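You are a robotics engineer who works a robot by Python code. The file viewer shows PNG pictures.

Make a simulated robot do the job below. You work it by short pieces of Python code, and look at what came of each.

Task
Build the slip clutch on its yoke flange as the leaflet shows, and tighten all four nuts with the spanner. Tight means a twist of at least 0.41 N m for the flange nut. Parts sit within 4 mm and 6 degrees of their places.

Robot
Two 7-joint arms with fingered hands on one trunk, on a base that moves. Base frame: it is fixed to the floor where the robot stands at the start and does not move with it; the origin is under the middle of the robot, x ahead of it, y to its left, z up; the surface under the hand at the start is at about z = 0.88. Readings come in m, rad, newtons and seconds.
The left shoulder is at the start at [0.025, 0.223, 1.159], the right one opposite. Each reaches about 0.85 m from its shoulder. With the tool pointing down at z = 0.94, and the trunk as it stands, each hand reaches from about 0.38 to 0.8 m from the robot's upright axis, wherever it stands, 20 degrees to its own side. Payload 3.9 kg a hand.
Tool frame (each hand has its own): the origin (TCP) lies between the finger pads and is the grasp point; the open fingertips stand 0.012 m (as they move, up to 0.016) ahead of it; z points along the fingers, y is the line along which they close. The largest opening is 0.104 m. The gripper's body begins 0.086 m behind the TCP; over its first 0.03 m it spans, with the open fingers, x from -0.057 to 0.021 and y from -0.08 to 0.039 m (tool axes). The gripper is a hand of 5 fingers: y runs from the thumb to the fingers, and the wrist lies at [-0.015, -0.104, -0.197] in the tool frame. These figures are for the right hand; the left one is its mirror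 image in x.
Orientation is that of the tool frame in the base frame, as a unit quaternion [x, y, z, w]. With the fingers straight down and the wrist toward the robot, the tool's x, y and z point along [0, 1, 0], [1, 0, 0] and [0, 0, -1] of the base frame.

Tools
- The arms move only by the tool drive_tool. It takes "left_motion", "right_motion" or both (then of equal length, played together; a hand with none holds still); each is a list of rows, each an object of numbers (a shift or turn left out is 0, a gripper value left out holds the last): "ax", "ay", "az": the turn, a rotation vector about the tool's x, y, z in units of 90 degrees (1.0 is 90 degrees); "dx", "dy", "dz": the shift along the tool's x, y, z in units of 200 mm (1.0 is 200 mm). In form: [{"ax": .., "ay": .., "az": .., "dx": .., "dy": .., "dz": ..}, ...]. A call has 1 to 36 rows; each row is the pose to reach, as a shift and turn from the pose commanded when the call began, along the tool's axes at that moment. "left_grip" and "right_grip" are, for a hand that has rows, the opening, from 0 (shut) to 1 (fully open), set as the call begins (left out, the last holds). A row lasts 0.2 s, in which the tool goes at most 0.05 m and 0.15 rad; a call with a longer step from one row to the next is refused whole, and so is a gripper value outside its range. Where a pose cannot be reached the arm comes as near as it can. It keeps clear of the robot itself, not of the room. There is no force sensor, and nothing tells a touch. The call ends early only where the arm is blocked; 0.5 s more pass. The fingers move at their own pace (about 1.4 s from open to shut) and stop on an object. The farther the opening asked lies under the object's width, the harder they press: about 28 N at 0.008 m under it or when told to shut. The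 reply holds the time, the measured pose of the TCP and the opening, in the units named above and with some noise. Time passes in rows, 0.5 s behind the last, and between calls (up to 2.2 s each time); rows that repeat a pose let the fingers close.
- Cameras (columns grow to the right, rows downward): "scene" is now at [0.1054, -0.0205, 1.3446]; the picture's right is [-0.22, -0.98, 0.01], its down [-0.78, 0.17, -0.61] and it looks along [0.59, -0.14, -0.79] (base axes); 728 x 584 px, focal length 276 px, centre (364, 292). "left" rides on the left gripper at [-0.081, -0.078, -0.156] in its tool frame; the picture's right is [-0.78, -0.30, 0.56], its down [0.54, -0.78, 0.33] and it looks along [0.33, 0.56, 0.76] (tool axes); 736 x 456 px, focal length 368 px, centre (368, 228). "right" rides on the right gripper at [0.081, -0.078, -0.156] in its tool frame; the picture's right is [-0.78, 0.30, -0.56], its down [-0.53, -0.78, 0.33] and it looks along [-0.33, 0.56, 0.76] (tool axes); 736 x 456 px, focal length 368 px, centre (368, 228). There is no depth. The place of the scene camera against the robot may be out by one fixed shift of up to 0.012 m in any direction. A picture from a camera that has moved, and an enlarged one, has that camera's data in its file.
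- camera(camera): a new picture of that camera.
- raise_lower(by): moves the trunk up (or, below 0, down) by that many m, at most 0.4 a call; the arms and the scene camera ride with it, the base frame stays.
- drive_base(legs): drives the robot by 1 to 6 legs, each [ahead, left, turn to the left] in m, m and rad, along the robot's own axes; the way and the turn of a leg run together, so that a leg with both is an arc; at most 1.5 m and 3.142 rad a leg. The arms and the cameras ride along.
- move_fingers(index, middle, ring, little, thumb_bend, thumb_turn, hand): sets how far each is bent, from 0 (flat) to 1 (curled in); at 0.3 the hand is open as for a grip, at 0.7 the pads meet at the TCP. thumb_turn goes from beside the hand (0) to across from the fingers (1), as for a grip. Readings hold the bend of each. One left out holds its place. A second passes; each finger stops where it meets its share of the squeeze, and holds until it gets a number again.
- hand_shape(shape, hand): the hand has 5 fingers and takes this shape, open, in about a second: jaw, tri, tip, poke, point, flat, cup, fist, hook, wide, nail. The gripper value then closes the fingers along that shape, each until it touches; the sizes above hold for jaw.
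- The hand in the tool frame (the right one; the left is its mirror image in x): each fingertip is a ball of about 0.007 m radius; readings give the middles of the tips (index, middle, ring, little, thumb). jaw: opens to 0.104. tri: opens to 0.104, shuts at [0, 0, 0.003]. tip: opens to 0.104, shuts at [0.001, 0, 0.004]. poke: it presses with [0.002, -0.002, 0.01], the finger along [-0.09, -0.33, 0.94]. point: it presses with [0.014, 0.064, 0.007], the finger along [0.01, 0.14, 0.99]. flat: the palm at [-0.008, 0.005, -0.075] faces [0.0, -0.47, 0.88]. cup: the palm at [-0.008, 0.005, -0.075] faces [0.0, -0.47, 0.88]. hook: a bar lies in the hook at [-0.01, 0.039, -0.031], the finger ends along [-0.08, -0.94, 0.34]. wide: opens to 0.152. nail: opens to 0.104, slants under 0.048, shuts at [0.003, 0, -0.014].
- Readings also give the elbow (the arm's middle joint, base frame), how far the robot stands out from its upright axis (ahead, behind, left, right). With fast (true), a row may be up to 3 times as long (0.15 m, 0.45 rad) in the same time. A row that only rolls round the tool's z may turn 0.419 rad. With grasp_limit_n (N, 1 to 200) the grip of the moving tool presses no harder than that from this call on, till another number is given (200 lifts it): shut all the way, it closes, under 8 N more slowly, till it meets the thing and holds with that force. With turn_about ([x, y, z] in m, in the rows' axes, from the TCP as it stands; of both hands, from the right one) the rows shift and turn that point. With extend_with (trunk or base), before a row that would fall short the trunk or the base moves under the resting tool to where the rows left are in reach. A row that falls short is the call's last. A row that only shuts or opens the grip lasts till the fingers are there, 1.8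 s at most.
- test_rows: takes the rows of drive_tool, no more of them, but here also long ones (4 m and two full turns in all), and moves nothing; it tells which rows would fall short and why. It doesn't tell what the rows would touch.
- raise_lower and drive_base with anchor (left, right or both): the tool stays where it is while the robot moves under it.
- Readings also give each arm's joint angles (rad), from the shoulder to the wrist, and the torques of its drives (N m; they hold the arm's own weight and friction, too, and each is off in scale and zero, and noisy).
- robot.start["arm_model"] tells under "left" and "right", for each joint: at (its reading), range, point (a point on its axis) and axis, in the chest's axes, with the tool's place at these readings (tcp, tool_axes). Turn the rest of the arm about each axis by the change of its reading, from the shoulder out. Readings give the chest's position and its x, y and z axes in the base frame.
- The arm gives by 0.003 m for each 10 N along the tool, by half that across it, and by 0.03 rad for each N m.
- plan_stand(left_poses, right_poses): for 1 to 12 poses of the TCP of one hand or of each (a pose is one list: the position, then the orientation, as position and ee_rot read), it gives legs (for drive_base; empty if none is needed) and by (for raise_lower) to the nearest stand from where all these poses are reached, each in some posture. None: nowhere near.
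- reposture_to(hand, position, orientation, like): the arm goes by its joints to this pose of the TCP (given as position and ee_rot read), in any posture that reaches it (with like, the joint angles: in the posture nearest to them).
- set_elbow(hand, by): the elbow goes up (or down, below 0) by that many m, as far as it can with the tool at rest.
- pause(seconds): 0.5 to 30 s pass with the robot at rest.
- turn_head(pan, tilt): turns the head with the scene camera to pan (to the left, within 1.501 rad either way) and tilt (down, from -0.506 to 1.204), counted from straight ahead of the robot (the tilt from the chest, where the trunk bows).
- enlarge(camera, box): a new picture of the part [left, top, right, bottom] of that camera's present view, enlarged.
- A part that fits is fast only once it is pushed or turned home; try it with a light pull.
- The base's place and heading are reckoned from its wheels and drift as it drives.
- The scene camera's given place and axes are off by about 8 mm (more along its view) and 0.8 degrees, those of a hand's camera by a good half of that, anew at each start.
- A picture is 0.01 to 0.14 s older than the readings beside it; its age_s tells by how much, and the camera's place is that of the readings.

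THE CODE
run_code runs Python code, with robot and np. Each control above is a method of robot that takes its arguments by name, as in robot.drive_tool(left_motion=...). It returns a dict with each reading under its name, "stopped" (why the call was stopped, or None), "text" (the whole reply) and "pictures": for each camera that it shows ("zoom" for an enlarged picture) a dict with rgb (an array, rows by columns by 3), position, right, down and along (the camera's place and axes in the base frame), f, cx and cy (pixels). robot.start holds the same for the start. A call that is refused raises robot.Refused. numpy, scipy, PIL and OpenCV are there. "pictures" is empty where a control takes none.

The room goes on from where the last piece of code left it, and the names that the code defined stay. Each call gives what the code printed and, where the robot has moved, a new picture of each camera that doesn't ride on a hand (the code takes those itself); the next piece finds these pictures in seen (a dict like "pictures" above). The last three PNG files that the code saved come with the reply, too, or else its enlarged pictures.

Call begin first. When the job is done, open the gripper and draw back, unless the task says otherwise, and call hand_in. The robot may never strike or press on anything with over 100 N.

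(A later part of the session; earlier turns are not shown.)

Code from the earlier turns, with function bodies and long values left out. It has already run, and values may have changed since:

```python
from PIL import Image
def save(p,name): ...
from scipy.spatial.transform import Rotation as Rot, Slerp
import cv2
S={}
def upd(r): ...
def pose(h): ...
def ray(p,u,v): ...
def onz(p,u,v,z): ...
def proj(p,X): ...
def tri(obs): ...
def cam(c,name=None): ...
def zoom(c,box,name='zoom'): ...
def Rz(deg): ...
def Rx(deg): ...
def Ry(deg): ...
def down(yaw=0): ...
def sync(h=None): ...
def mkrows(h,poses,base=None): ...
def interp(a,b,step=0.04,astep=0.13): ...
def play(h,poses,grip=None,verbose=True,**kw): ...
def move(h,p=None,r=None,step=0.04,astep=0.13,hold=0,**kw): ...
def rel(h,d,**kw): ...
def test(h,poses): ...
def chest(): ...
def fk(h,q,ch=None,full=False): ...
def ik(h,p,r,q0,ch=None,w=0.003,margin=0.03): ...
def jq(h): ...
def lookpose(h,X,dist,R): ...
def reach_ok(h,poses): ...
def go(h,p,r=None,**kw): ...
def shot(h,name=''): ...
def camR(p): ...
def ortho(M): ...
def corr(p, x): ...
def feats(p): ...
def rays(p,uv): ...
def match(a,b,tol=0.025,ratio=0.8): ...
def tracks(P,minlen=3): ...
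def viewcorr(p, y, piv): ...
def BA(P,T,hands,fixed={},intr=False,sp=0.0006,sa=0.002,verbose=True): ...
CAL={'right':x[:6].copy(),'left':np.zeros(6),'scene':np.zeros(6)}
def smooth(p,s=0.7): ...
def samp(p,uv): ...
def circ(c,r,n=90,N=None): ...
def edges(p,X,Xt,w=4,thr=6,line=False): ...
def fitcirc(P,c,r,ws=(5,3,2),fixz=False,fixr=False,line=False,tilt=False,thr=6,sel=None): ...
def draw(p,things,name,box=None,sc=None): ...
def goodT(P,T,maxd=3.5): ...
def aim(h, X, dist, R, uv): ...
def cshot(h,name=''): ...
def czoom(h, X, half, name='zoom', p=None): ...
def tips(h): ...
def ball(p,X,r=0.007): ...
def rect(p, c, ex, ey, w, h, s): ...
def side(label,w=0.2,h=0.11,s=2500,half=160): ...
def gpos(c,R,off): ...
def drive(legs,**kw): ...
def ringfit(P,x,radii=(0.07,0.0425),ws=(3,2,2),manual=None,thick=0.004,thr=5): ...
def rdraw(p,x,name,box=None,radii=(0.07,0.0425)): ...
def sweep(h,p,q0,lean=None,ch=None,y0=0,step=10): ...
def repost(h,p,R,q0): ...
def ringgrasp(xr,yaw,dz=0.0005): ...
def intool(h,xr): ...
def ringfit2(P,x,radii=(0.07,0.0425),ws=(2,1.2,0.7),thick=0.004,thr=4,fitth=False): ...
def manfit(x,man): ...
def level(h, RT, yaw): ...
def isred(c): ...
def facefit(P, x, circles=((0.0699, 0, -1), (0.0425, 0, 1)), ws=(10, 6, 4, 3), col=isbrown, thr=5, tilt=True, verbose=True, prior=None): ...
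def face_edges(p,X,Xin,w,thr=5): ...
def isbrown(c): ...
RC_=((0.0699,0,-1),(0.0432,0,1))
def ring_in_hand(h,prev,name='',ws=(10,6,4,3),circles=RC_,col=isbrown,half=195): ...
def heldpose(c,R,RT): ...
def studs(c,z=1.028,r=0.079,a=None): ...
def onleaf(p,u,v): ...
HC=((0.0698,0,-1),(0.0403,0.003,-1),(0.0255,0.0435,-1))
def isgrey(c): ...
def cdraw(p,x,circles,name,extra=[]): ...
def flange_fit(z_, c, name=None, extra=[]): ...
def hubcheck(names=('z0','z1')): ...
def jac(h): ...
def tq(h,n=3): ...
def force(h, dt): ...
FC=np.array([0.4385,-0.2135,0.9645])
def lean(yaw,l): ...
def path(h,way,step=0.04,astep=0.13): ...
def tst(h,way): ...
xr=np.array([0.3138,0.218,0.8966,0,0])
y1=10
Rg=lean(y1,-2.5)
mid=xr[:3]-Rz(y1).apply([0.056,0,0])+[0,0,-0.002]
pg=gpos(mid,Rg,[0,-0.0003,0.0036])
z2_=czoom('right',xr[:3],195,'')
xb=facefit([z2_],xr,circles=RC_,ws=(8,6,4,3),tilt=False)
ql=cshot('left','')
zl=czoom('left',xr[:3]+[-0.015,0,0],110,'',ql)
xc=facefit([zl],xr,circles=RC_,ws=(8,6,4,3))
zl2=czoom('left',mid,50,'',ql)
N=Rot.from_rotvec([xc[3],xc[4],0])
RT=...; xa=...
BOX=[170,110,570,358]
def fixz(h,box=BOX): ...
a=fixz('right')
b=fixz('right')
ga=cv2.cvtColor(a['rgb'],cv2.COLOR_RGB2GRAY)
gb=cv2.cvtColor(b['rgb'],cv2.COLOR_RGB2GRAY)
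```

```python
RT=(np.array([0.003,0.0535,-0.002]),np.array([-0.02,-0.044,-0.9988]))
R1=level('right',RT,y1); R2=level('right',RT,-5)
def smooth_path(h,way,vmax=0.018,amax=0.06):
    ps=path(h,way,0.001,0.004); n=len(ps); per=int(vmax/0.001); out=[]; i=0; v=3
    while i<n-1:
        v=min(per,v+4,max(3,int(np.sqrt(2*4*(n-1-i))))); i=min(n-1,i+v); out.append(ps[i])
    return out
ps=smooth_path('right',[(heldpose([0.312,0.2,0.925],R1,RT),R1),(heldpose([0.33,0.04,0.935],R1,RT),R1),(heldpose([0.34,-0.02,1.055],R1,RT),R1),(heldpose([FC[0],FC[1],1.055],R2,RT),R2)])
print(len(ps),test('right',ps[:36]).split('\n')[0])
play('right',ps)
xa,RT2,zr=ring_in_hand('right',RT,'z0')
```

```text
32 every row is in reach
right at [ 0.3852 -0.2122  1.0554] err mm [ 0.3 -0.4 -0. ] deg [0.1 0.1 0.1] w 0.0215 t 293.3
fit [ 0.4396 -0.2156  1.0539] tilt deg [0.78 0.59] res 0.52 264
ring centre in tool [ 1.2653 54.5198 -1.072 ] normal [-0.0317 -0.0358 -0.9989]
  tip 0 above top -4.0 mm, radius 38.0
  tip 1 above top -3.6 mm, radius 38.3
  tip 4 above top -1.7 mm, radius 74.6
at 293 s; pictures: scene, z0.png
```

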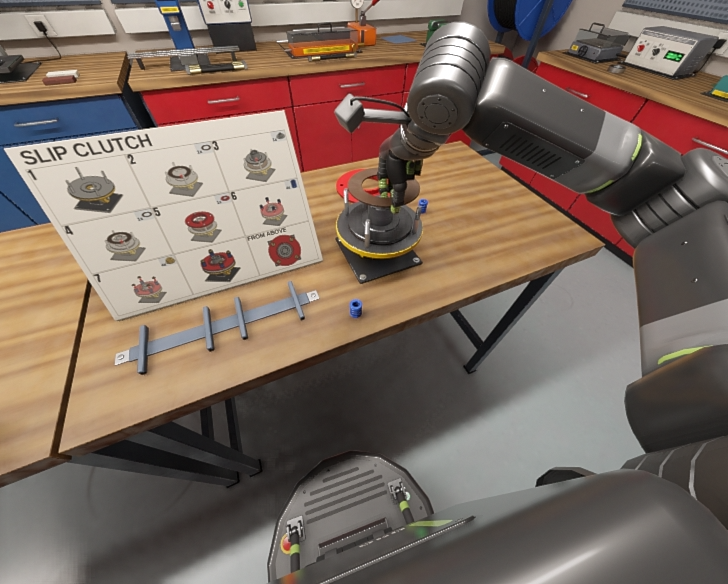

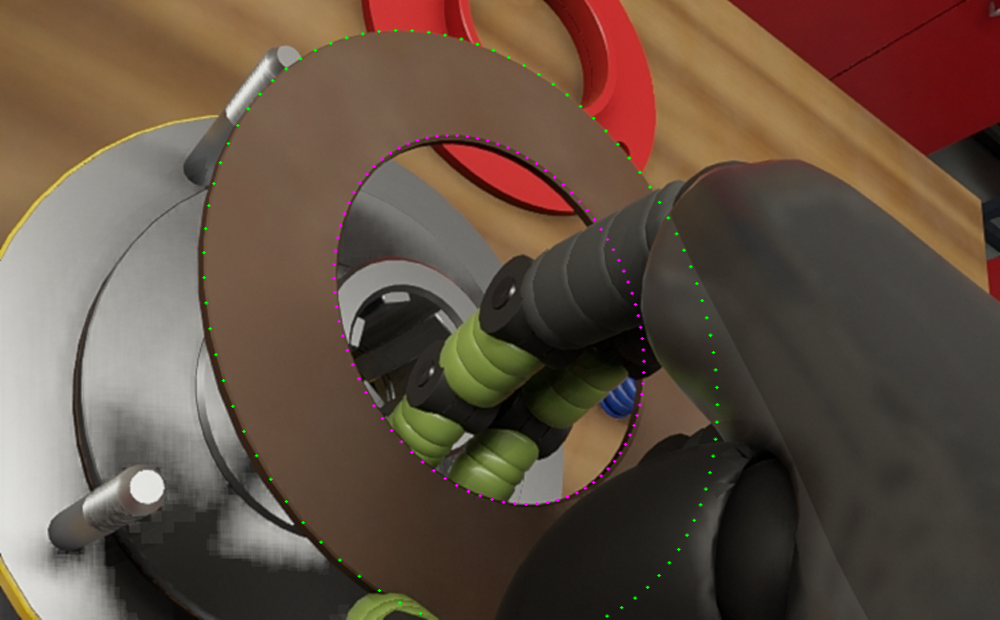

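```python
RT=((RT[0]+RT2[0])/2,(RT[1]+RT2[1])/2); R2=level('right',RT,-5)
go('left',[0.30,0.2,1.08],Rx(-45)*down(0)); p,R=aim('left',FC+[0,0,0.04],0.42,Rx(-42)*down(0),(580,230)); go('left',p,R)
move('right',heldpose([FC[0]-0.001,FC[1],1.036],R2,RT),R2,step=0.006)
move('right',heldpose([FC[0]-0.001,FC[1],1.018],R2,RT),R2,step=0.004); print(tips('right')[[0,1,4]])
for h,half,nm in(('right',215,'z0'),('left',115,'z1')):
    z_=czoom(h,FC+[0,0,0.04],half,''); xh=facefit([z_],np.r_[FC+[0,0,0.01],0,0],circles=HC,col=isgrey,ws=(10,6,4,3),prior=[0,0,1e5,1e5,1e5]); x=facefit([z_],np.r_[FC[:2],1.018,0,0],circles=RC_,ws=(12,8,6,4,3)); print(h,(x[:3]-xh[:3])*1000); cdraw(z_,xh,HC,nm,[circ(x[:3],0.07,90,Rot.from_rotvec([x[3],x[4],0]))])
```

```text
left at [0.3007 0.2    1.0779] err mm [ 0.7  0.  -2.1] deg [-0.   0.2  0.2] w 0.0116 t 295.9
left at [0.3781 0.0374 1.0963] err mm [ 0.7  0.  -2.6] deg [-0.1  0.5 -0.2] w 0.0116 t 297.5
right at [ 0.3838 -0.2114  1.0368] err mm [ 0.3 -0.5  0.1] deg [-0.1 -0.  -0. ] w 0.01 t 299.4
right at [ 0.3832 -0.2109  1.0193] err mm [-0.3  0.   0.6] deg [-0.2 -0.1  0.1] w 0.0087 t 300.7
[[ 0.3903 -0.2034  1.0158]
 [ 0.3909 -0.2201  1.0168]
 [ 0.3758 -0.2092  1.0187]]
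fit [ 0.4394 -0.2132  0.9745] tilt deg [0. 0.] res 0.47 224
fit [ 0.4439 -0.2063  1.0222] tilt deg [-5.58  3.97] res 1.32 69
right [ 4.485   6.9471 47.7392]
fit [ 0.438  -0.2141  0.9745] tilt deg [0. 0.] res 0.42 295
fit [ 0.4378 -0.1999  1.0269] tilt deg [1.95 5.78] res 1.91 75
left [-0.2327 14.2232 52.3591]
at 301 s; pictures: scene, z0.png, z1.png
```

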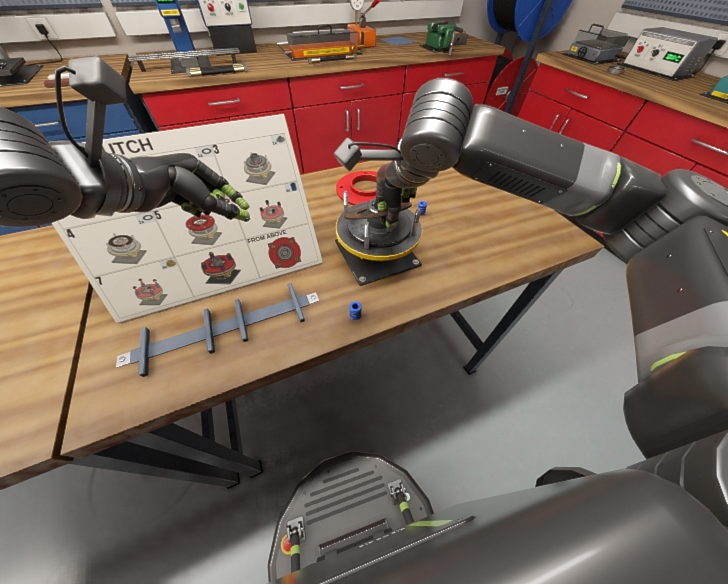

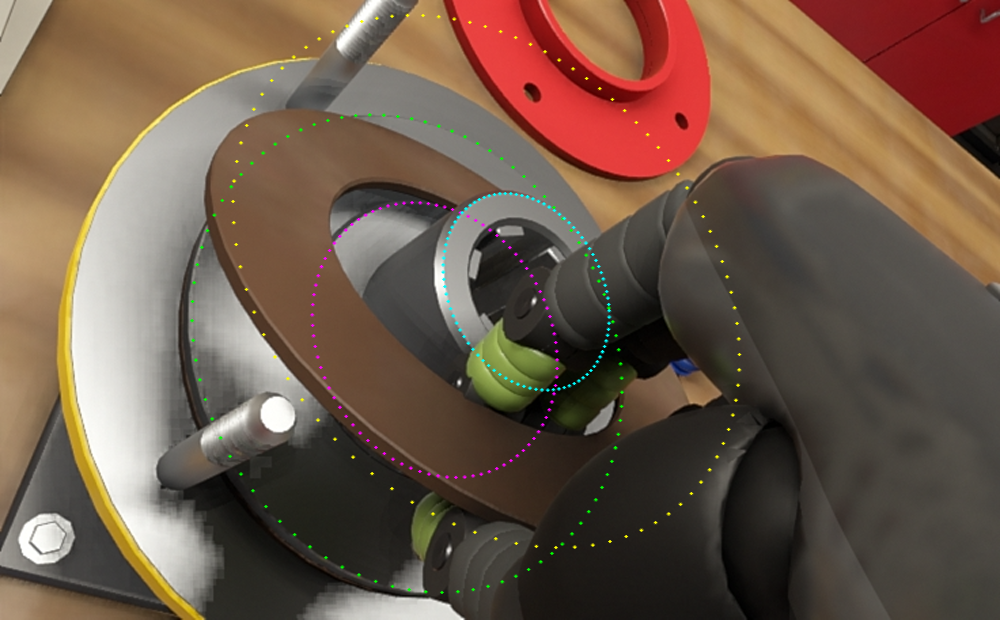

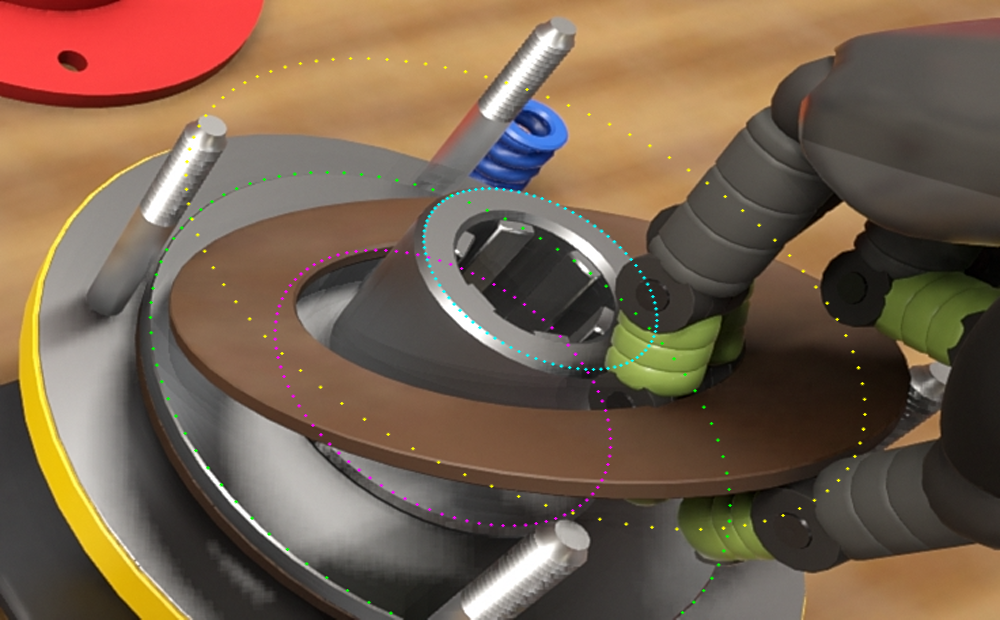

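```python
rel('right',[-0.001,0,-0.003],step=0.002,verbose=False)
ims=[]; ql=cshot('left','')
for g in(0.06,0.11,0.16,0.21,0.26,0.32):
    move('right',grip=g,hold=2,verbose=False); z_=czoom('left',FC+[0,0,0.035],115,'',ql); im=cv2.resize(z_['rgb'],None,fx=0.66,fy=0.66); cv2.putText(im,'%.4f'%S['right_width'],(5,18),0,0.6,(255,255,255),2); ims.append(im); print(g,S['right_width'],np.array(S['right_fingertips'])[[0,1,4],1])
Image.fromarray(np.vstack([np.hstack(ims[i:i+2]) for i in range(0,6,2)])).save('z0.png')
```

```text
0.06 0.0085 [ 0.0066  0.0085 -0.008 ]
0.11 0.0108 [ 0.0078  0.0083 -0.0086]
0.16 0.0151 [ 0.0114  0.0107 -0.0109]
0.21 0.021 [ 0.0174  0.0169 -0.0179]
0.26 0.0269 [ 0.0206  0.0203 -0.0217]
0.32 0.0342 [ 0.0244  0.0242 -0.0254]
at 308 s; pictures: scene, z0.png
```

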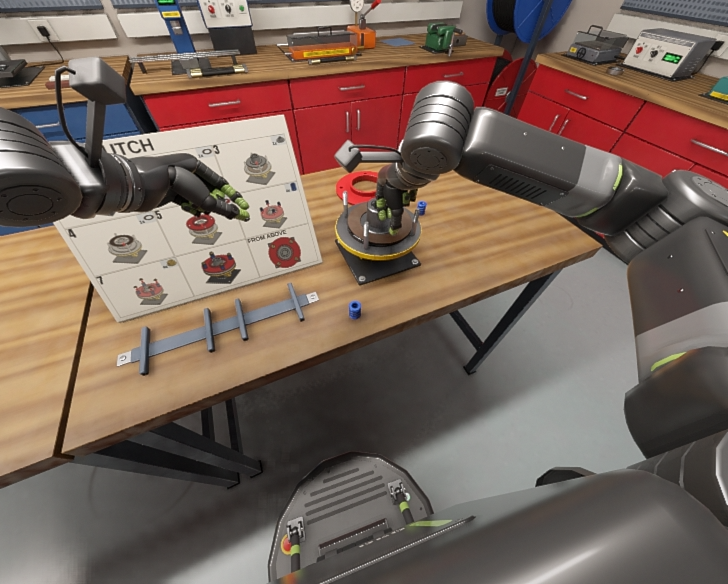

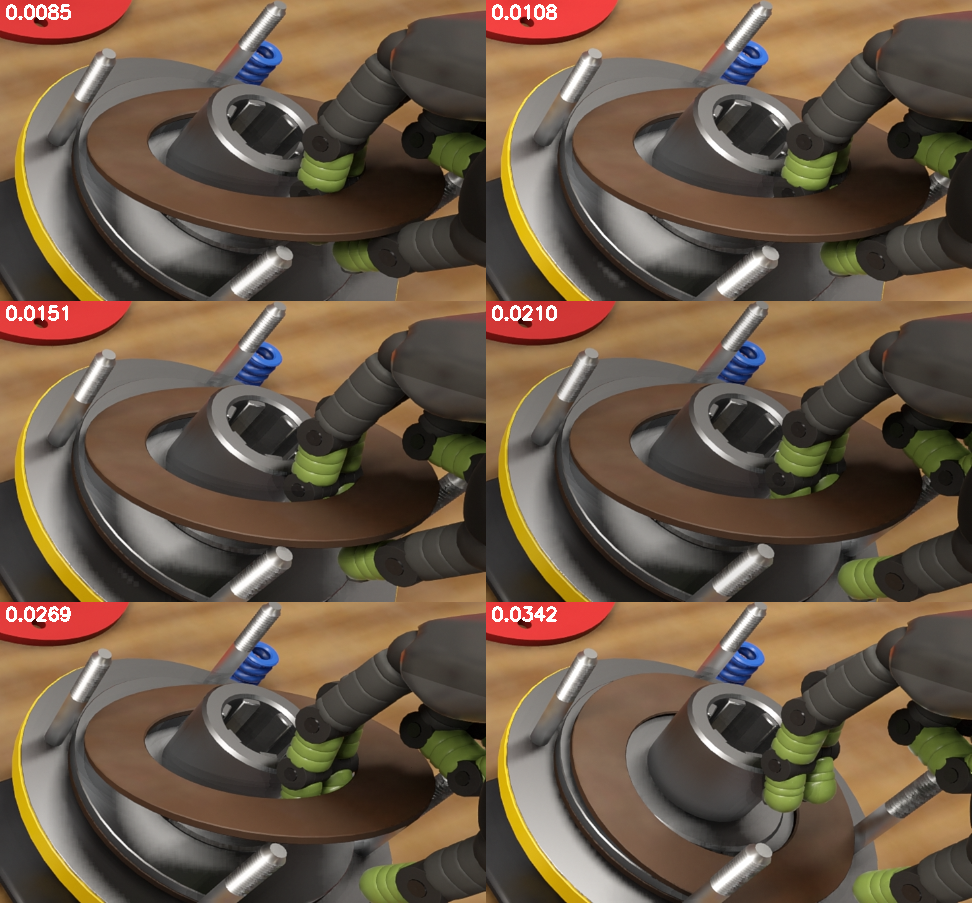

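```python
rel('right',[-0.004,0,0.05],step=0.012)
go('right',[0.365,-0.255,1.09],down(0))
def ring2check():
    out=[]
    for h,half,nm in(('right',150,'z0'),('left',95,'z1')):
        z_=czoom(h,FC+[0,0,0.025],half,''); xh=facefit([z_],np.r_[FC+[0,0,0.01],0,0],circles=HC[2:],col=isgrey,ws=(10,6,4,3),prior=[0,0,1e5,1e5,1e5]); x=facefit([z_],XR2,circles=RC_,ws=(16,12,8,6,4,3)); print(h,(x[:3]-xh[:3])*1000); cdraw(z_,xh,HC[2:],nm,[circ(x[:3],0.07,90,Rot.from_rotvec([x[3],x[4],0]))]); out.append(x-xh)
    return out
XR2=np.r_[FC[0]-0.003,FC[1],0.98,0,0]
o=ring2check()
```

```text
right at [ 0.3785 -0.2099  1.0666] err mm [0.  1.  0.9] deg [-0.1 -0.2  0.2] w 0.0336 t 309.6
right at [ 0.3643 -0.2552  1.0913] err mm [-0.7 -0.2  1.3] deg [ 0. -0.  0.] w 0.0335 t 310.4
fit [ 0.4403 -0.2122  0.9745] tilt deg [ 0. -0.] res 0.01 181
fit [ 0.4358 -0.2135  0.9803] tilt deg [ 0.53 -1.1 ] res 0.24 280
right [-4.5135 -1.2638  5.7848]
fit [ 0.4398 -0.2141  0.9745] tilt deg [ 0. -0.] res 0.24 181
fit [ 0.4348 -0.2143  0.9807] tilt deg [ 0.62 -1.63] res 0.45 246
left [-5.0522 -0.2498  6.1899]
at 310 s; pictures: scene, z0.png, z1.png
```

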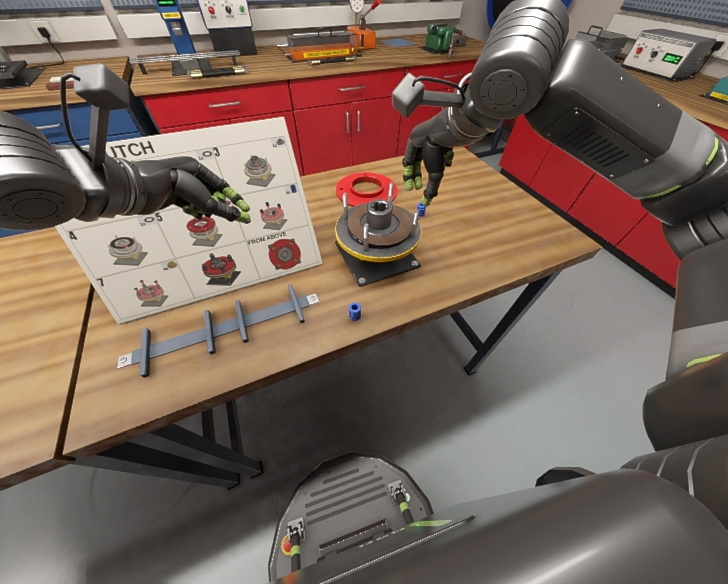

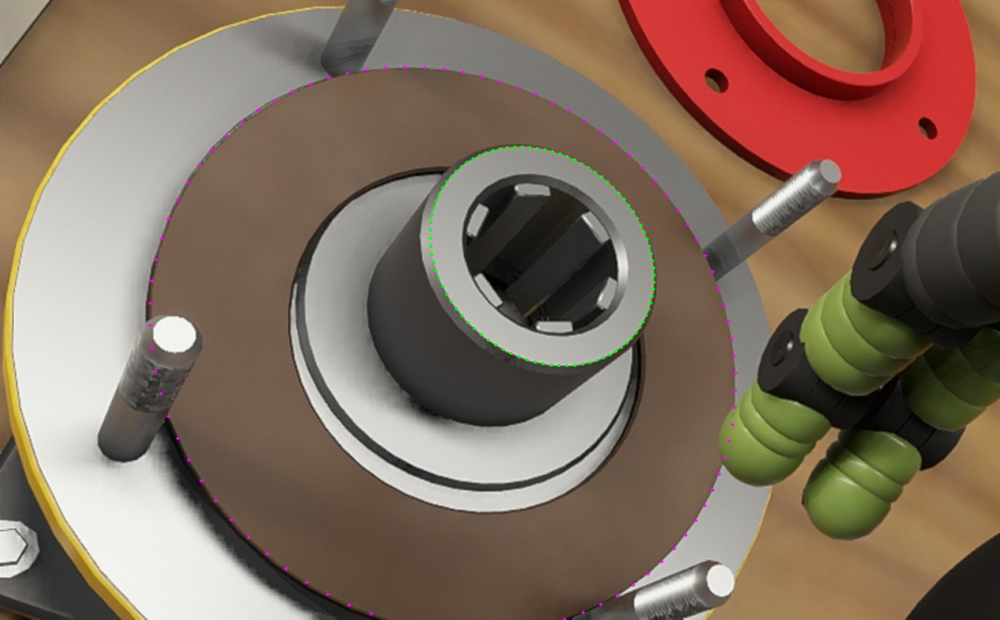

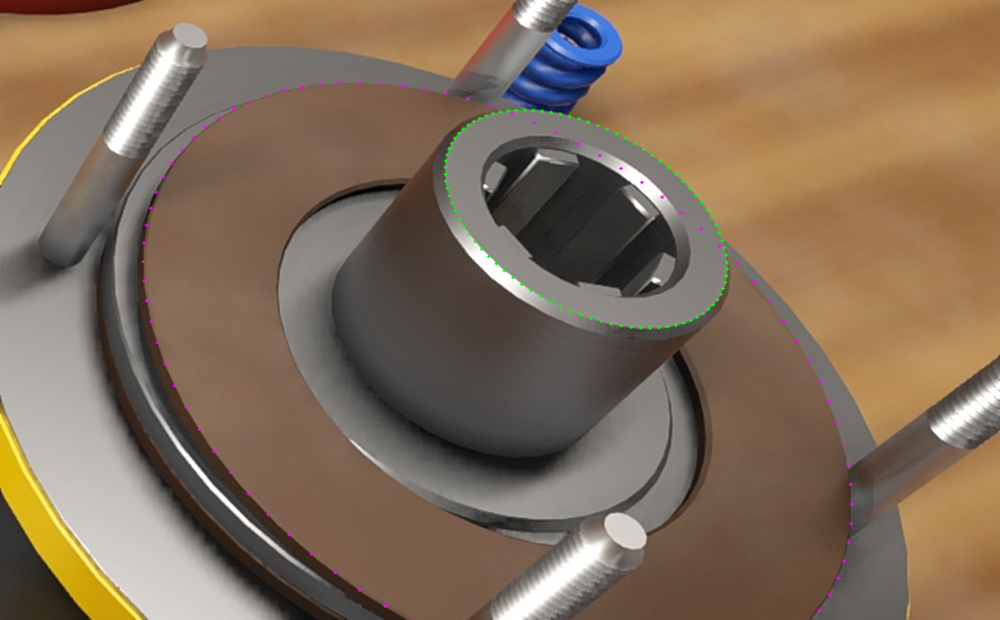

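```python
upd(robot.hand_shape(shape='poke',hand='right')); print(S['right_fingertips'])
off=np.array(S['right_fingertips'][0])
az=np.radians(189); u=np.array([np.cos(az),np.sin(az),0]); Rp=down(-80)
HC0=np.array([0.4395,-0.2133,0.9745])
def pk(r_,z_): return gpos([*(HC0+u*r_)[:2],z_],Rp,off)
tst('right',[(pk(0.092,1.07),Rp),(pk(0.092,0.978),Rp),(pk(0.076,0.978),Rp)])
go('right',pk(0.092,1.08),Rp); go('right',pk(0.091,0.9785),step=0.015); print(tips('right')[0])
zl=czoom('left',HC0+u*0.06,100,'z0')
```

```text
[[0.0001, 0.0074, 0.0044], [-0.0092, -0.0035, -0.0449], [-0.0252, -0.0068, -0.0505], [-0.0391, -0.0089, -0.0539], [0.0116, 0.0017, -0.0393]]
right 10 every row is in reach
right at [ 0.3475 -0.2203  1.0857] err mm [0.3 0.1 1.3] deg [-0.1 -0.1 -0. ] w 0.0 t 314.8
right at [ 0.3477 -0.2214  0.9828] err mm [-0.5 -1.1 -0.1] deg [0.  0.  0.1] w 0.0 t 316.5
[ 0.3516 -0.2203  0.9799]
at 317 s; pictures: scene, z0.png
```

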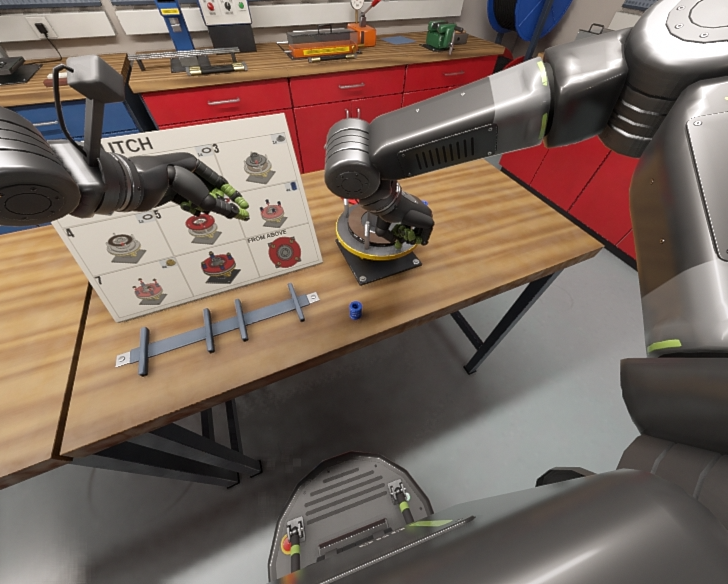

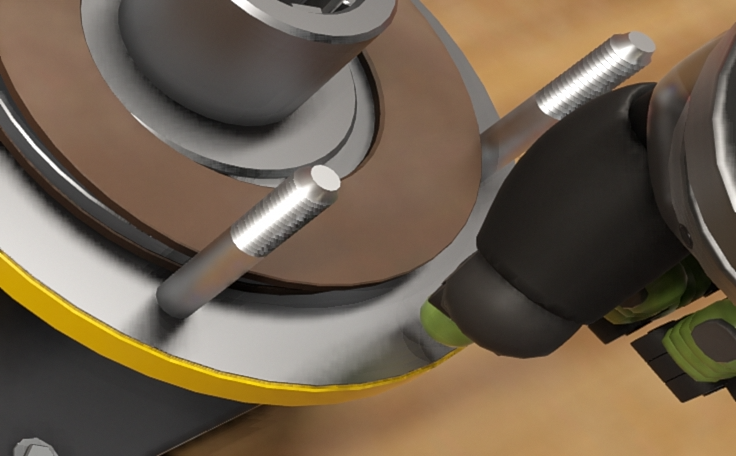

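```python
off=np.array(S['right_fingertips'][0]); print(off); Rp=down(-72)
move('right',pk(0.088,0.978),Rp,step=0.004,astep=0.05,hold=1); t0_=tq('right',2)
for r_ in(0.081,0.078,0.076):
    move('right',pk(r_,0.978),step=0.0015,verbose=False); print(r_,np.linalg.norm((tips('right')[0]-HC0)[:2]),force('right',tq('right',2)-t0_))
zl=czoom('left',HC0+u*0.03,100,'z2')
move('right',pk(0.088,0.979),step=0.005); move('right',pk(0.095,1.08),step=0.02)
go('right',[0.365,-0.255,1.09],down(0))
XR2=np.r_[FC[0],FC[1],0.979,0,0]; o=ring2check()
```

```text
[ 0.004  -0.0004  0.0029]
right at [ 0.3482 -0.2284  0.9817] err mm [-0.7  0.3  0.8] deg [-0.1  0.1 -0.2] w 0.0 t 317.4
0.081 0.08122455265365837 [-0.1184 -0.2855  0.0188]
0.078 0.077688092197495 [ 0.2714 -0.4836 -0.5706]
0.076 0.07582974960489942 [-0.0054 -0.5453 -0.5598]
right at [ 0.3487 -0.228   0.9816] err mm [-0.2  0.7 -0.3] deg [-0.1  0.1 -0.2] w 0.0 t 322.8
right at [ 0.3403 -0.2288  1.0825] err mm [-1.7  1.  -0.4] deg [-0.1  0.1 -0.2] w 0.0 t 324.5
right at [ 0.3657 -0.2557  1.0914] err mm [ 0.7 -0.7  1.4] deg [ 0.  -0.3  0.2] w 0.0 t 327.1
fit [ 0.4392 -0.2132  0.9745] tilt deg [-0. -0.] res 0.25 180
fit [ 0.4389 -0.2131  0.9787] tilt deg [-0.02  0.12] res 0.24 301
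right [-0.308   0.1775  4.1552]
fit [ 0.4383 -0.2125  0.9745] tilt deg [0. 0.] res 0.49 180
fit [ 0.4389 -0.2135  0.9769] tilt deg [-0.01  0.01] res 0.4 256
left [ 0.6668 -0.9649  2.4096]
at 327 s; pictures: scene, z2.png, z0.png, z1.png
```

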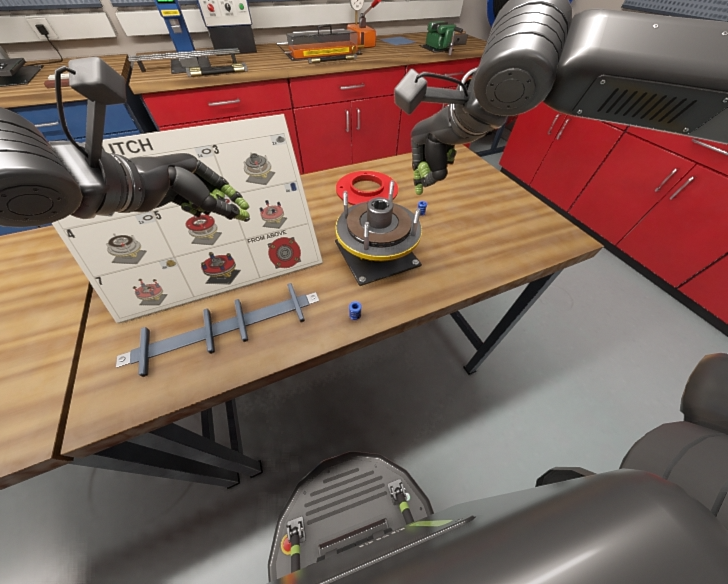

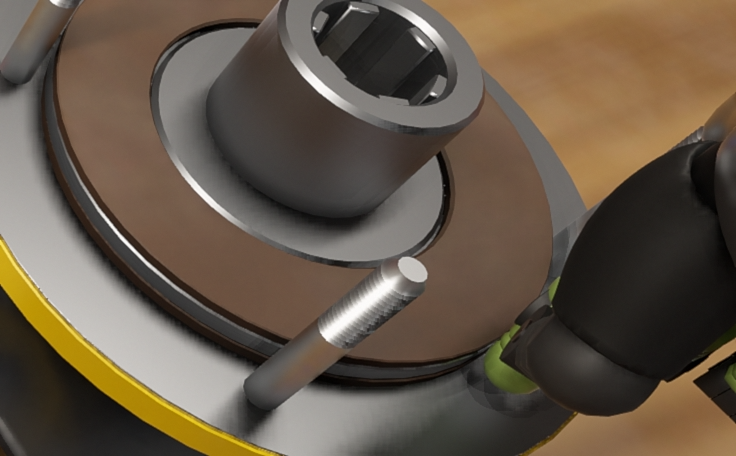

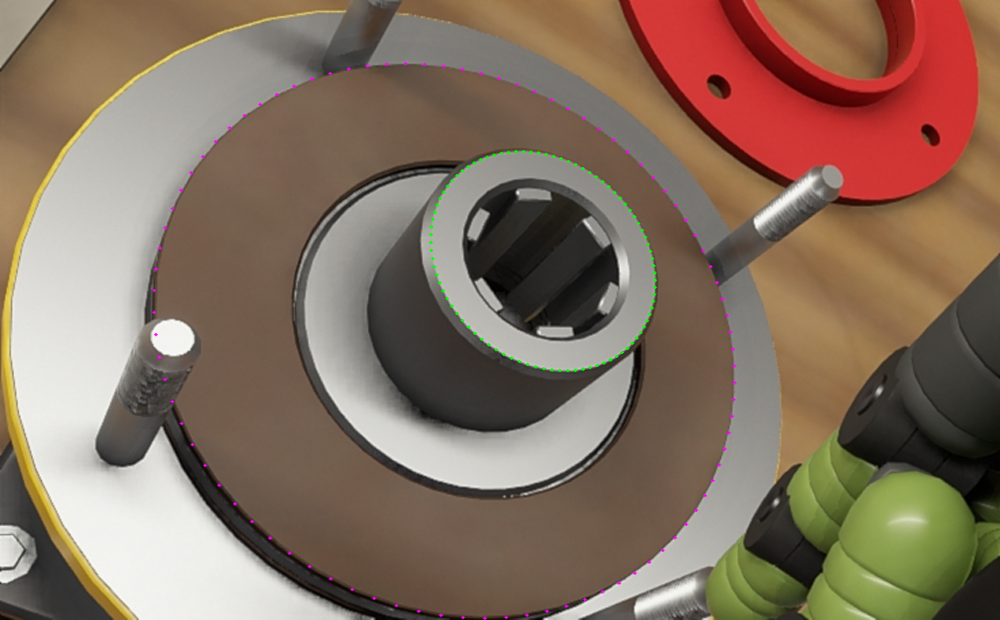

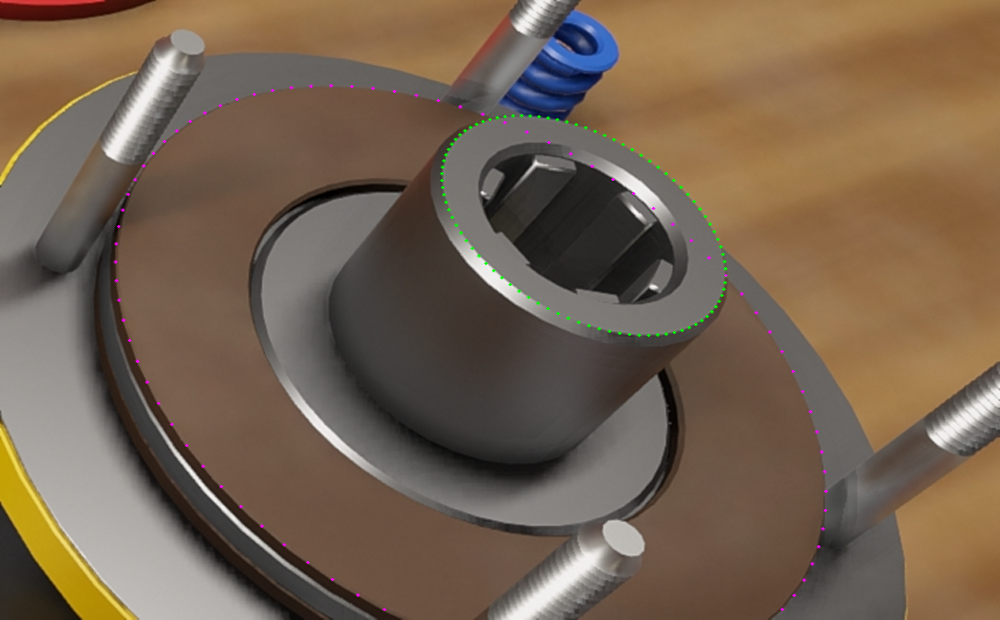

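```python
go('left',[0.22,0.22,1.15],Rx(-40)*down(0)); go('right',[0.26,-0.33,1.15],down(0))
upd(robot.hand_shape(shape='wide',hand='right'))
print(robot.plan_stand(right_poses=[[0.714,-0.273,0.895,*down(17).as_quat()],[0.714,-0.273,1.06,*down(17).as_quat()],[0.439,-0.213,1.08,*down(-5).as_quat()],[0.439,-0.213,0.99,*down(-5).as_quat()]])['text'])
drive([[0.14,-0.06,0]])
RED=np.array([0.714,-0.274,0.886])
tst('right',[(RED+[-0.1,0,0.2],down(17)),(RED+[0,0,0.1],down(17)),(RED+[0,0,0.01],down(17)),(RED+[0,0,0.17],down(17)),(FC+[0,0,0.1],down(-5)),(FC+[0,0,0.03],down(-5))])
```

```text
left at [0.2209 0.221  1.1493] err mm [ 0.9  1.  -0.7] deg [-0.1  0.3 -0. ] w 0.0116 t 329.6
right at [ 0.26   -0.3308  1.1496] err mm [ 0.  -0.8 -0.4] deg [0.1 0.1 0. ] w 0.0 t 331.5
legs: [[0.225, -0.15, 0.0]]
by: 0.0
drive None [0.0177, -0.0597, 0.003] 334.3
right 20 every row is in reach
at 334 s; pictures: scene
```

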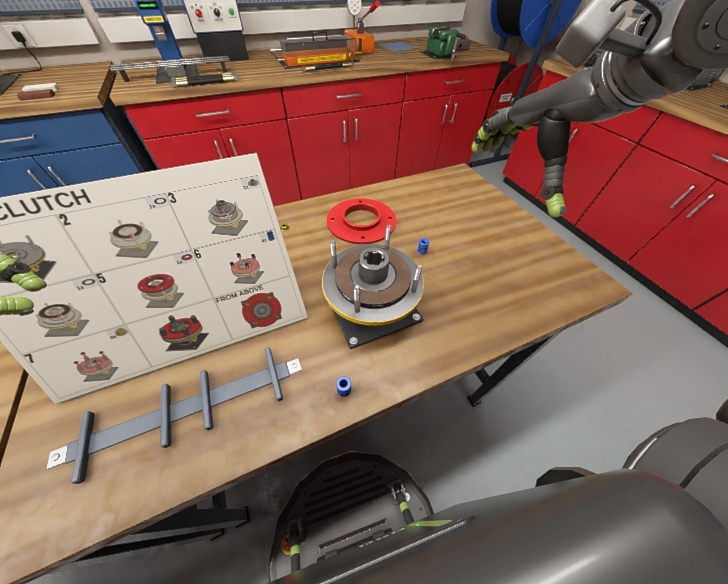

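```python
def blob_refine(p,X,r,ws=(8,5,3),thr=8):
    f=fitcirc([p],X,r,ws=ws,fixz=True,thr=thr); return f
SV=[]
for R,d in[(down(-10),0.30),(Rx(20)*down(30),0.30),(down(-60),0.30)]:
    p,R=lookpose('right',FC+[0,0,0.05],d,R); 
    if go('right',p,R): SV.append(czoom('right',FC+[0,0,0.05],215,''))
for i,z_ in enumerate(SV):
    xh=facefit([z_],np.r_[FC+[0,0,0.01],0,0],circles=HC[2:],col=isgrey,ws=(14,10,6,4,3),prior=[0,0,1e5,1e5,1e5])
    fs=[blob_refine(z_,X,0.0032) for X in studs(xh)]
    P_=np.array([f[0][:2] for f in fs]); c_=P_.mean(0); print(' centre',c_,'r',np.linalg.norm(P_-c_,axis=1),'ang',np.degrees(np.arctan2(*(P_-c_)[:,::-1].T))%90,[round(f[0][3],4) for f in fs])
    draw(z_,[circ(f[0][:3],f[0][3],20) for f in fs],f'z{i}')
```

```text
right at [ 0.3935 -0.2668  1.1357] err mm [-0.7  1.2 -0.4] deg [-0.1  0.1  0.2] w 0.1518 t 335.7
right at [ 0.4399 -0.3217  1.1036] err mm [ 0.3 -0.6 -1.1] deg [-0.  -0.2  0.2] w 0.1518 t 337.4
right at [ 0.3666 -0.2142  1.1356] err mm [-1.7  0.4 -0.5] deg [-0.1 -0.   0. ] w 0.1518 t 340.5
fit [ 0.4412 -0.2138  0.9745] tilt deg [-0. -0.] res 0.25 185
 centre [ 0.4408 -0.214 ] r [0.0783 0.0783 0.0782 0.0783] ang [51.363  51.428  51.3349 51.394 ] [np.float64(0.0033), np.float64(0.0033), np.float64(0.0033), np.float64(0.0032)]
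fit [ 0.439  -0.2118  0.9745] tilt deg [ 0. -0.] res 0.49 185
 centre [ 0.4387 -0.2117] r [0.0786 0.0785 0.0786 0.0785] ang [51.5003 51.4901 51.4996 51.4575] [np.float64(0.0032), np.float64(0.0033), np.float64(0.0033), np.float64(0.0032)]
fit [ 0.4398 -0.2161  0.9745] tilt deg [-0. -0.] res 0.25 185
 centre [ 0.4393 -0.2163] r [0.0782 0.0782 0.0782 0.0782] ang [51.5862 51.5434 51.5648 51.5541] [np.float64(0.0032), np.float64(0.0033), np.float64(0.0033), np.float64(0.0032)]
at 341 s; pictures: scene, z0.png, z1.png, z2.png
```

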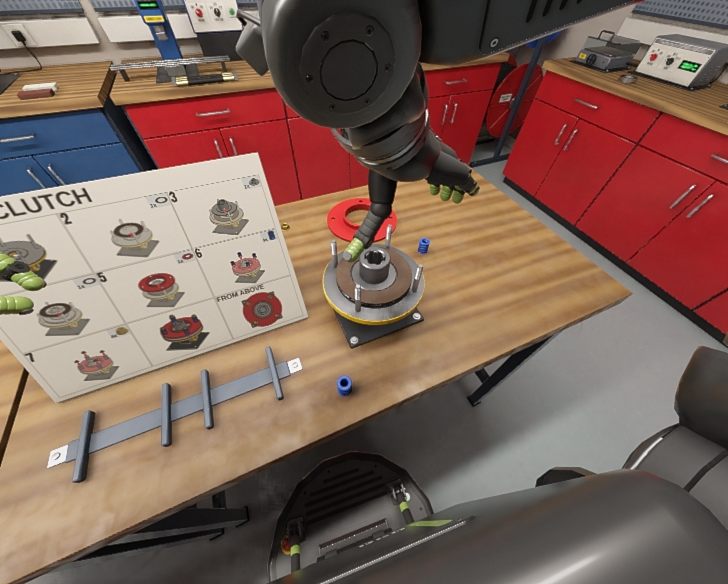

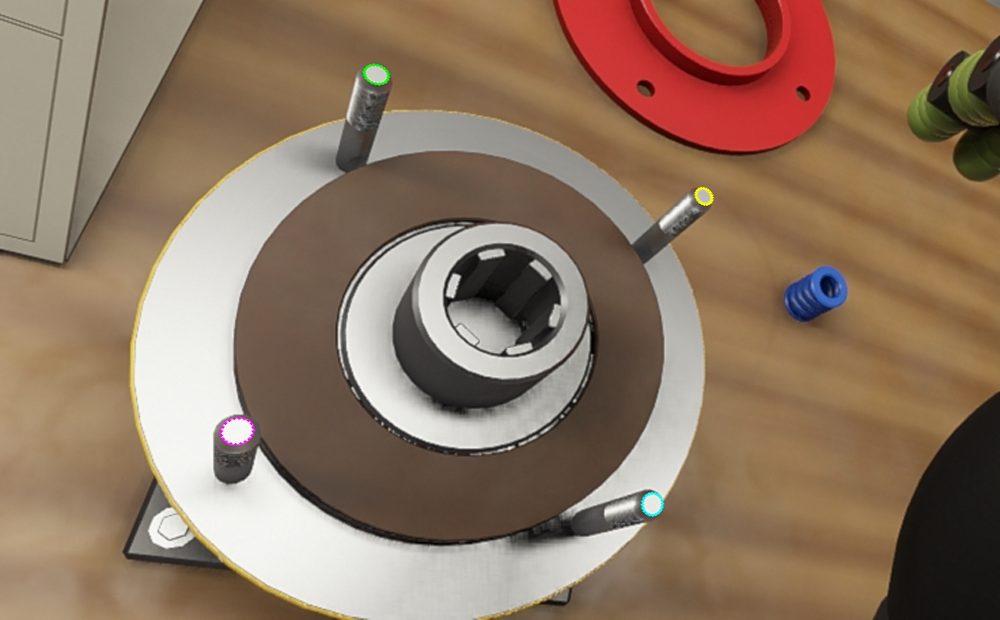

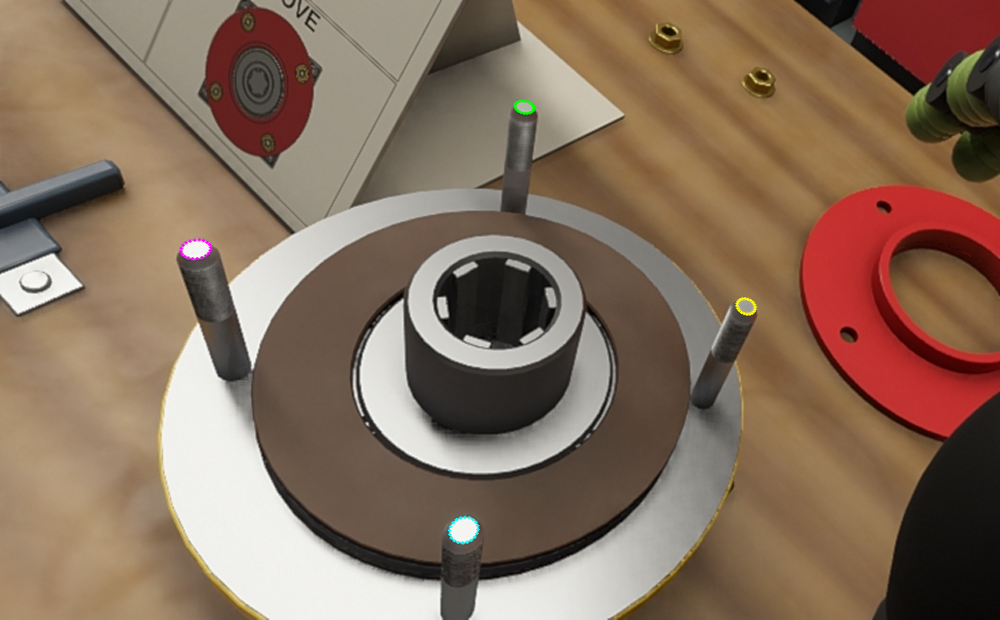

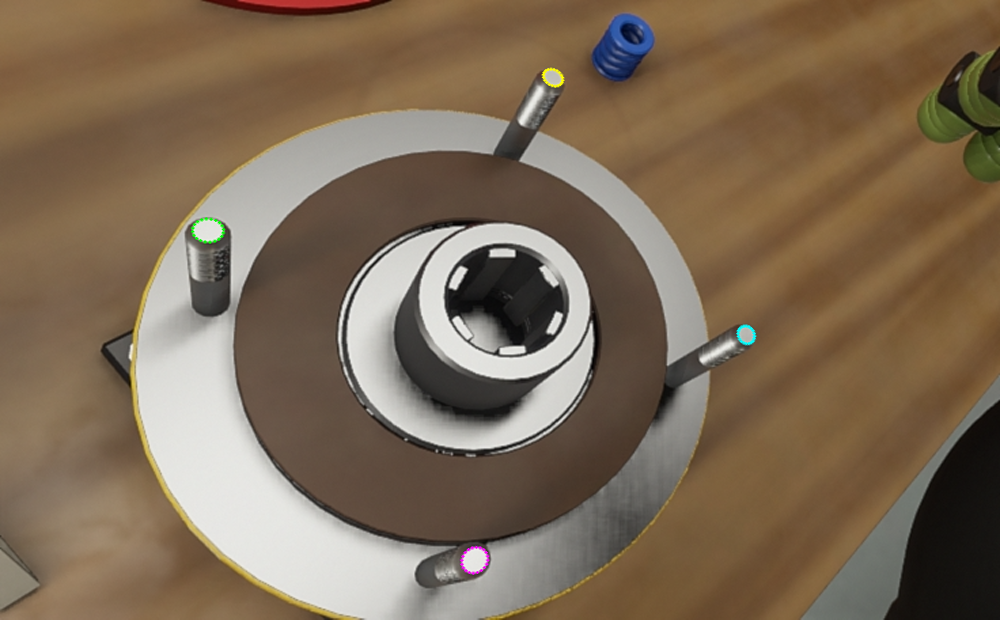

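```python
FC=np.array([0.439,-0.214,0.9645]); STUD_A=np.radians(51.5+90*np.arange(4))
def studs(c,z=1.029,r=0.078,a=None): 
    a=STUD_A if a is None else a
    return np.c_[c[0]+r*np.cos(a),c[1]+r*np.sin(a),z+0*a]
go('right',[0.48,-0.3,1.14],down(0))
PV=[]
for R,d in[(down(0),0.36),(Rx(15)*down(25),0.35)]:
    p,R=lookpose('right',RED,d,R); print(p)
    if go('right',p,R): PV.append(czoom('right',RED,200,''))
for i,z_ in enumerate(PV):
    f0=fitcirc([z_],RED,0.0945,ws=(12,8,5,3),fixz=True); f1=fitcirc([z_],f0[0][:3]+[0,0,0.014],0.0458,ws=(6,4,3),fixz=True); f2=fitcirc([z_],f0[0][:3]+[0,0,0.014],0.0515,ws=(4,3),fixz=True)
    hs=[blob_refine(z_,X,0.0058,ws=(12,8,5,3)) for X in studs(f0[0],0.886,a=np.radians(74+90*np.arange(4)))]
    P_=np.array([f[0][:2] for f in hs]); c_=P_.mean(0); print(f0,f1,f2,'\n centre',c_,'r',np.linalg.norm(P_-c_,axis=1),'ang',np.degrees(np.arctan2(*(P_-c_)[:,::-1].T))%90,[round(f[0][3],4) for f in hs])
    draw(z_,[circ(f[0][:3],f[0][3],90) for f in(f0,f1,f2)]+[circ(f[0][:3],f[0][3],20) for f in hs],f'z{i}')
```

```text
right at [ 0.4807 -0.2987  1.1389] err mm [ 0.7  1.3 -1.1] deg [-0.1  0.2  0. ] w 0.1518 t 342.8
[ 0.6574 -0.3314  1.0631]
right at [ 0.6569 -0.3305  1.0614] err mm [-0.5  0.9 -1.7] deg [-0.2  0.1 -0.1] w 0.1518 t 345.0
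[ 0.6907 -0.3899  1.0287]
right at [ 0.6914 -0.3877  1.0283] err mm [ 0.7  2.2 -0.4] deg [-0.2  0.1  0.3] w 0.1518 t 346.4
(array([ 0.7136, -0.2735,  0.886 ,  0.0951]), 0.24, 126) (array([ 0.7133, -0.2732,  0.9   ,  0.0461]), 0.23, 126) (array([ 0.7133, -0.2734,  0.9   ,  0.0516]), 0.22, 121) 
 centre [ 0.7136 -0.2735] r [0.0781 0.0781 0.0781 0.0782] ang [75.8427 75.7833 75.8049 75.796 ] [np.float64(0.0055), np.float64(0.0056), np.float64(0.0055), np.float64(0.0054)]
(array([ 0.7153, -0.2732,  0.886 ,  0.0956]), 0.24, 126) (array([ 0.715 , -0.2732,  0.9   ,  0.0463]), 0.24, 126) (array([ 0.7152, -0.2734,  0.9   ,  0.0519]), 0.23, 112) 
 centre [ 0.7153 -0.2732] r [0.0786 0.0785 0.0785 0.0785] ang [75.6409 75.701  75.6347 75.6494] [np.float64(0.0055), np.float64(0.0056), np.float64(0.0055), np.float64(0.0054)]
at 346 s; pictures: scene, z0.png, z1.png
```

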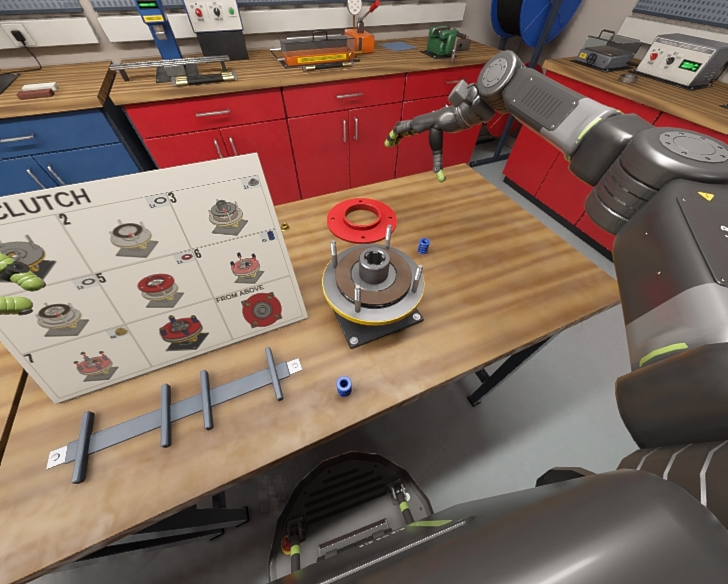

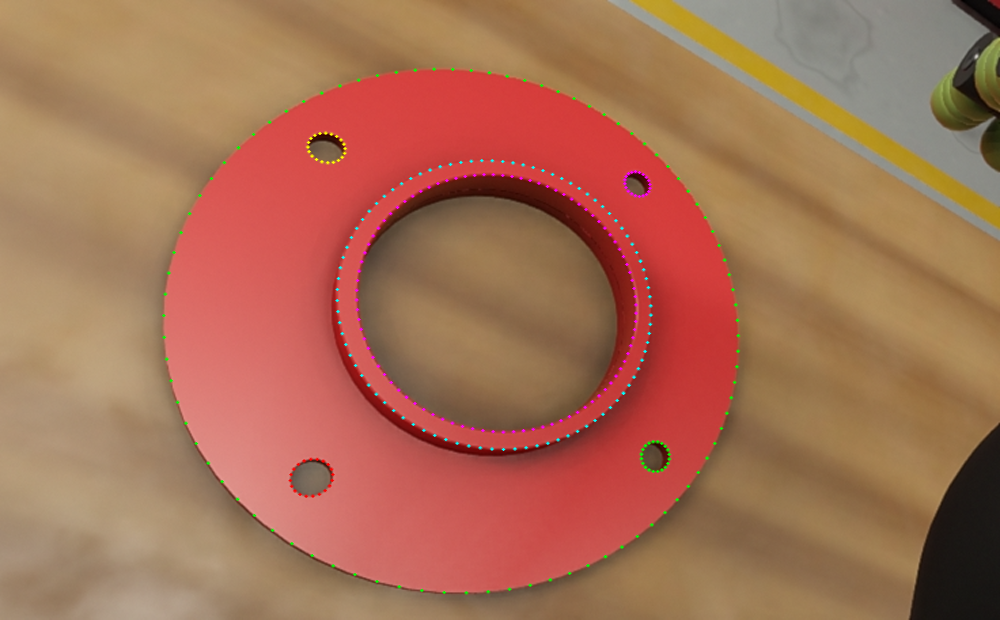

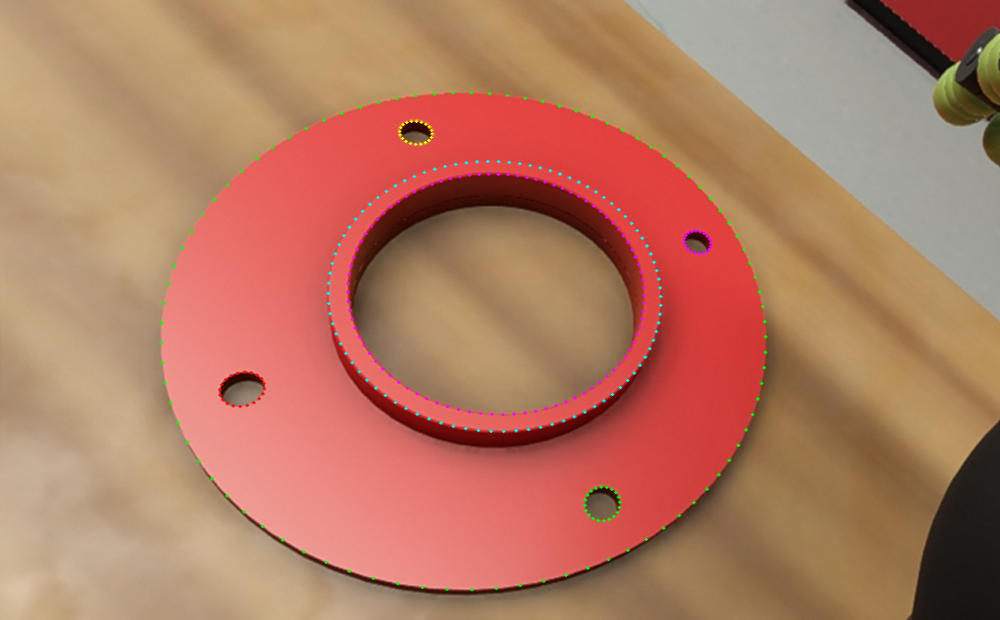

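```python
def segd(a,b,X):
    t=np.clip((X-a)@(b-a)/((b-a)@(b-a)),0,1); return np.linalg.norm(a+t*(b-a)-X)
def armclear(h,pts,q=None):
    p,r,J=fk(h,jq(h) if q is None else q,full=True); w=p+r.apply([-0.015 if h=='right' else 0.015,-0.104,-0.197]); pm=p+r.apply([0,-0.03,-0.11])
    return [round(min(segd(a,b,X) for X in pts),3) for a,b in[(J[1],J[3]),(J[3],J[5]),(J[5],w),(w,pm)]]
RED=np.array([0.7138,-0.2734,0.8868]); yg=21; Rg=down(yg)
pg=gpos([RED[0],RED[1],0.8955],Rg,[-0.004,0,0.003])
go('right',pg+[0,0,0.08],Rg,grip=0.82); print(armclear('right',studs(FC)),S['right_fingertips'])
go('right',pg+[0,0,0.02],step=0.015); print(armclear('right',studs(FC)))
PC=((0.0949,0,-1),(0.0458,0.014,1))
zr=czoom('right',RED,260,''); xp=facefit([zr],np.r_[RED,0,0],circles=PC,col=isred,ws=(8,6,4,3)); intool('right',xp); cdraw(zr,xp,PC,'z0')
```

```text
right at [ 0.7137 -0.2685  0.9777] err mm [ 1.3  1.2 -0.8] deg [-0.2 -0.  -0.2] w 0.1258 t 347.8
[np.float64(0.241), np.float64(0.184), np.float64(0.197), np.float64(0.186)] [[0.0058, 0.0676, -0.0031], [-0.0116, 0.0689, -0.002], [-0.0269, 0.0702, -0.0064], [-0.044, 0.0668, -0.0272], [0.0003, -0.0709, -0.0048]]
right at [ 0.712  -0.2683  0.9164] err mm [-0.4  1.4 -2.1] deg [-0.2 -0.  -0.2] w 0.1245 t 349.5
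[np.float64(0.218), np.float64(0.141), np.float64(0.157), np.float64(0.156)]
fit [ 0.7138 -0.2746  0.8867] tilt deg [-0.28 -0.2 ] res 0.24 219
ring centre in tool [-6.4073 -0.5252 29.7427] normal [ 0.003  -0.0021 -1.    ]
  tip 0 above top 32.2 mm, radius 71.1
  tip 1 above top 31.5 mm, radius 70.7
  tip 4 above top 33.7 mm, radius 68.6
at 350 s; pictures: scene, z0.png
```

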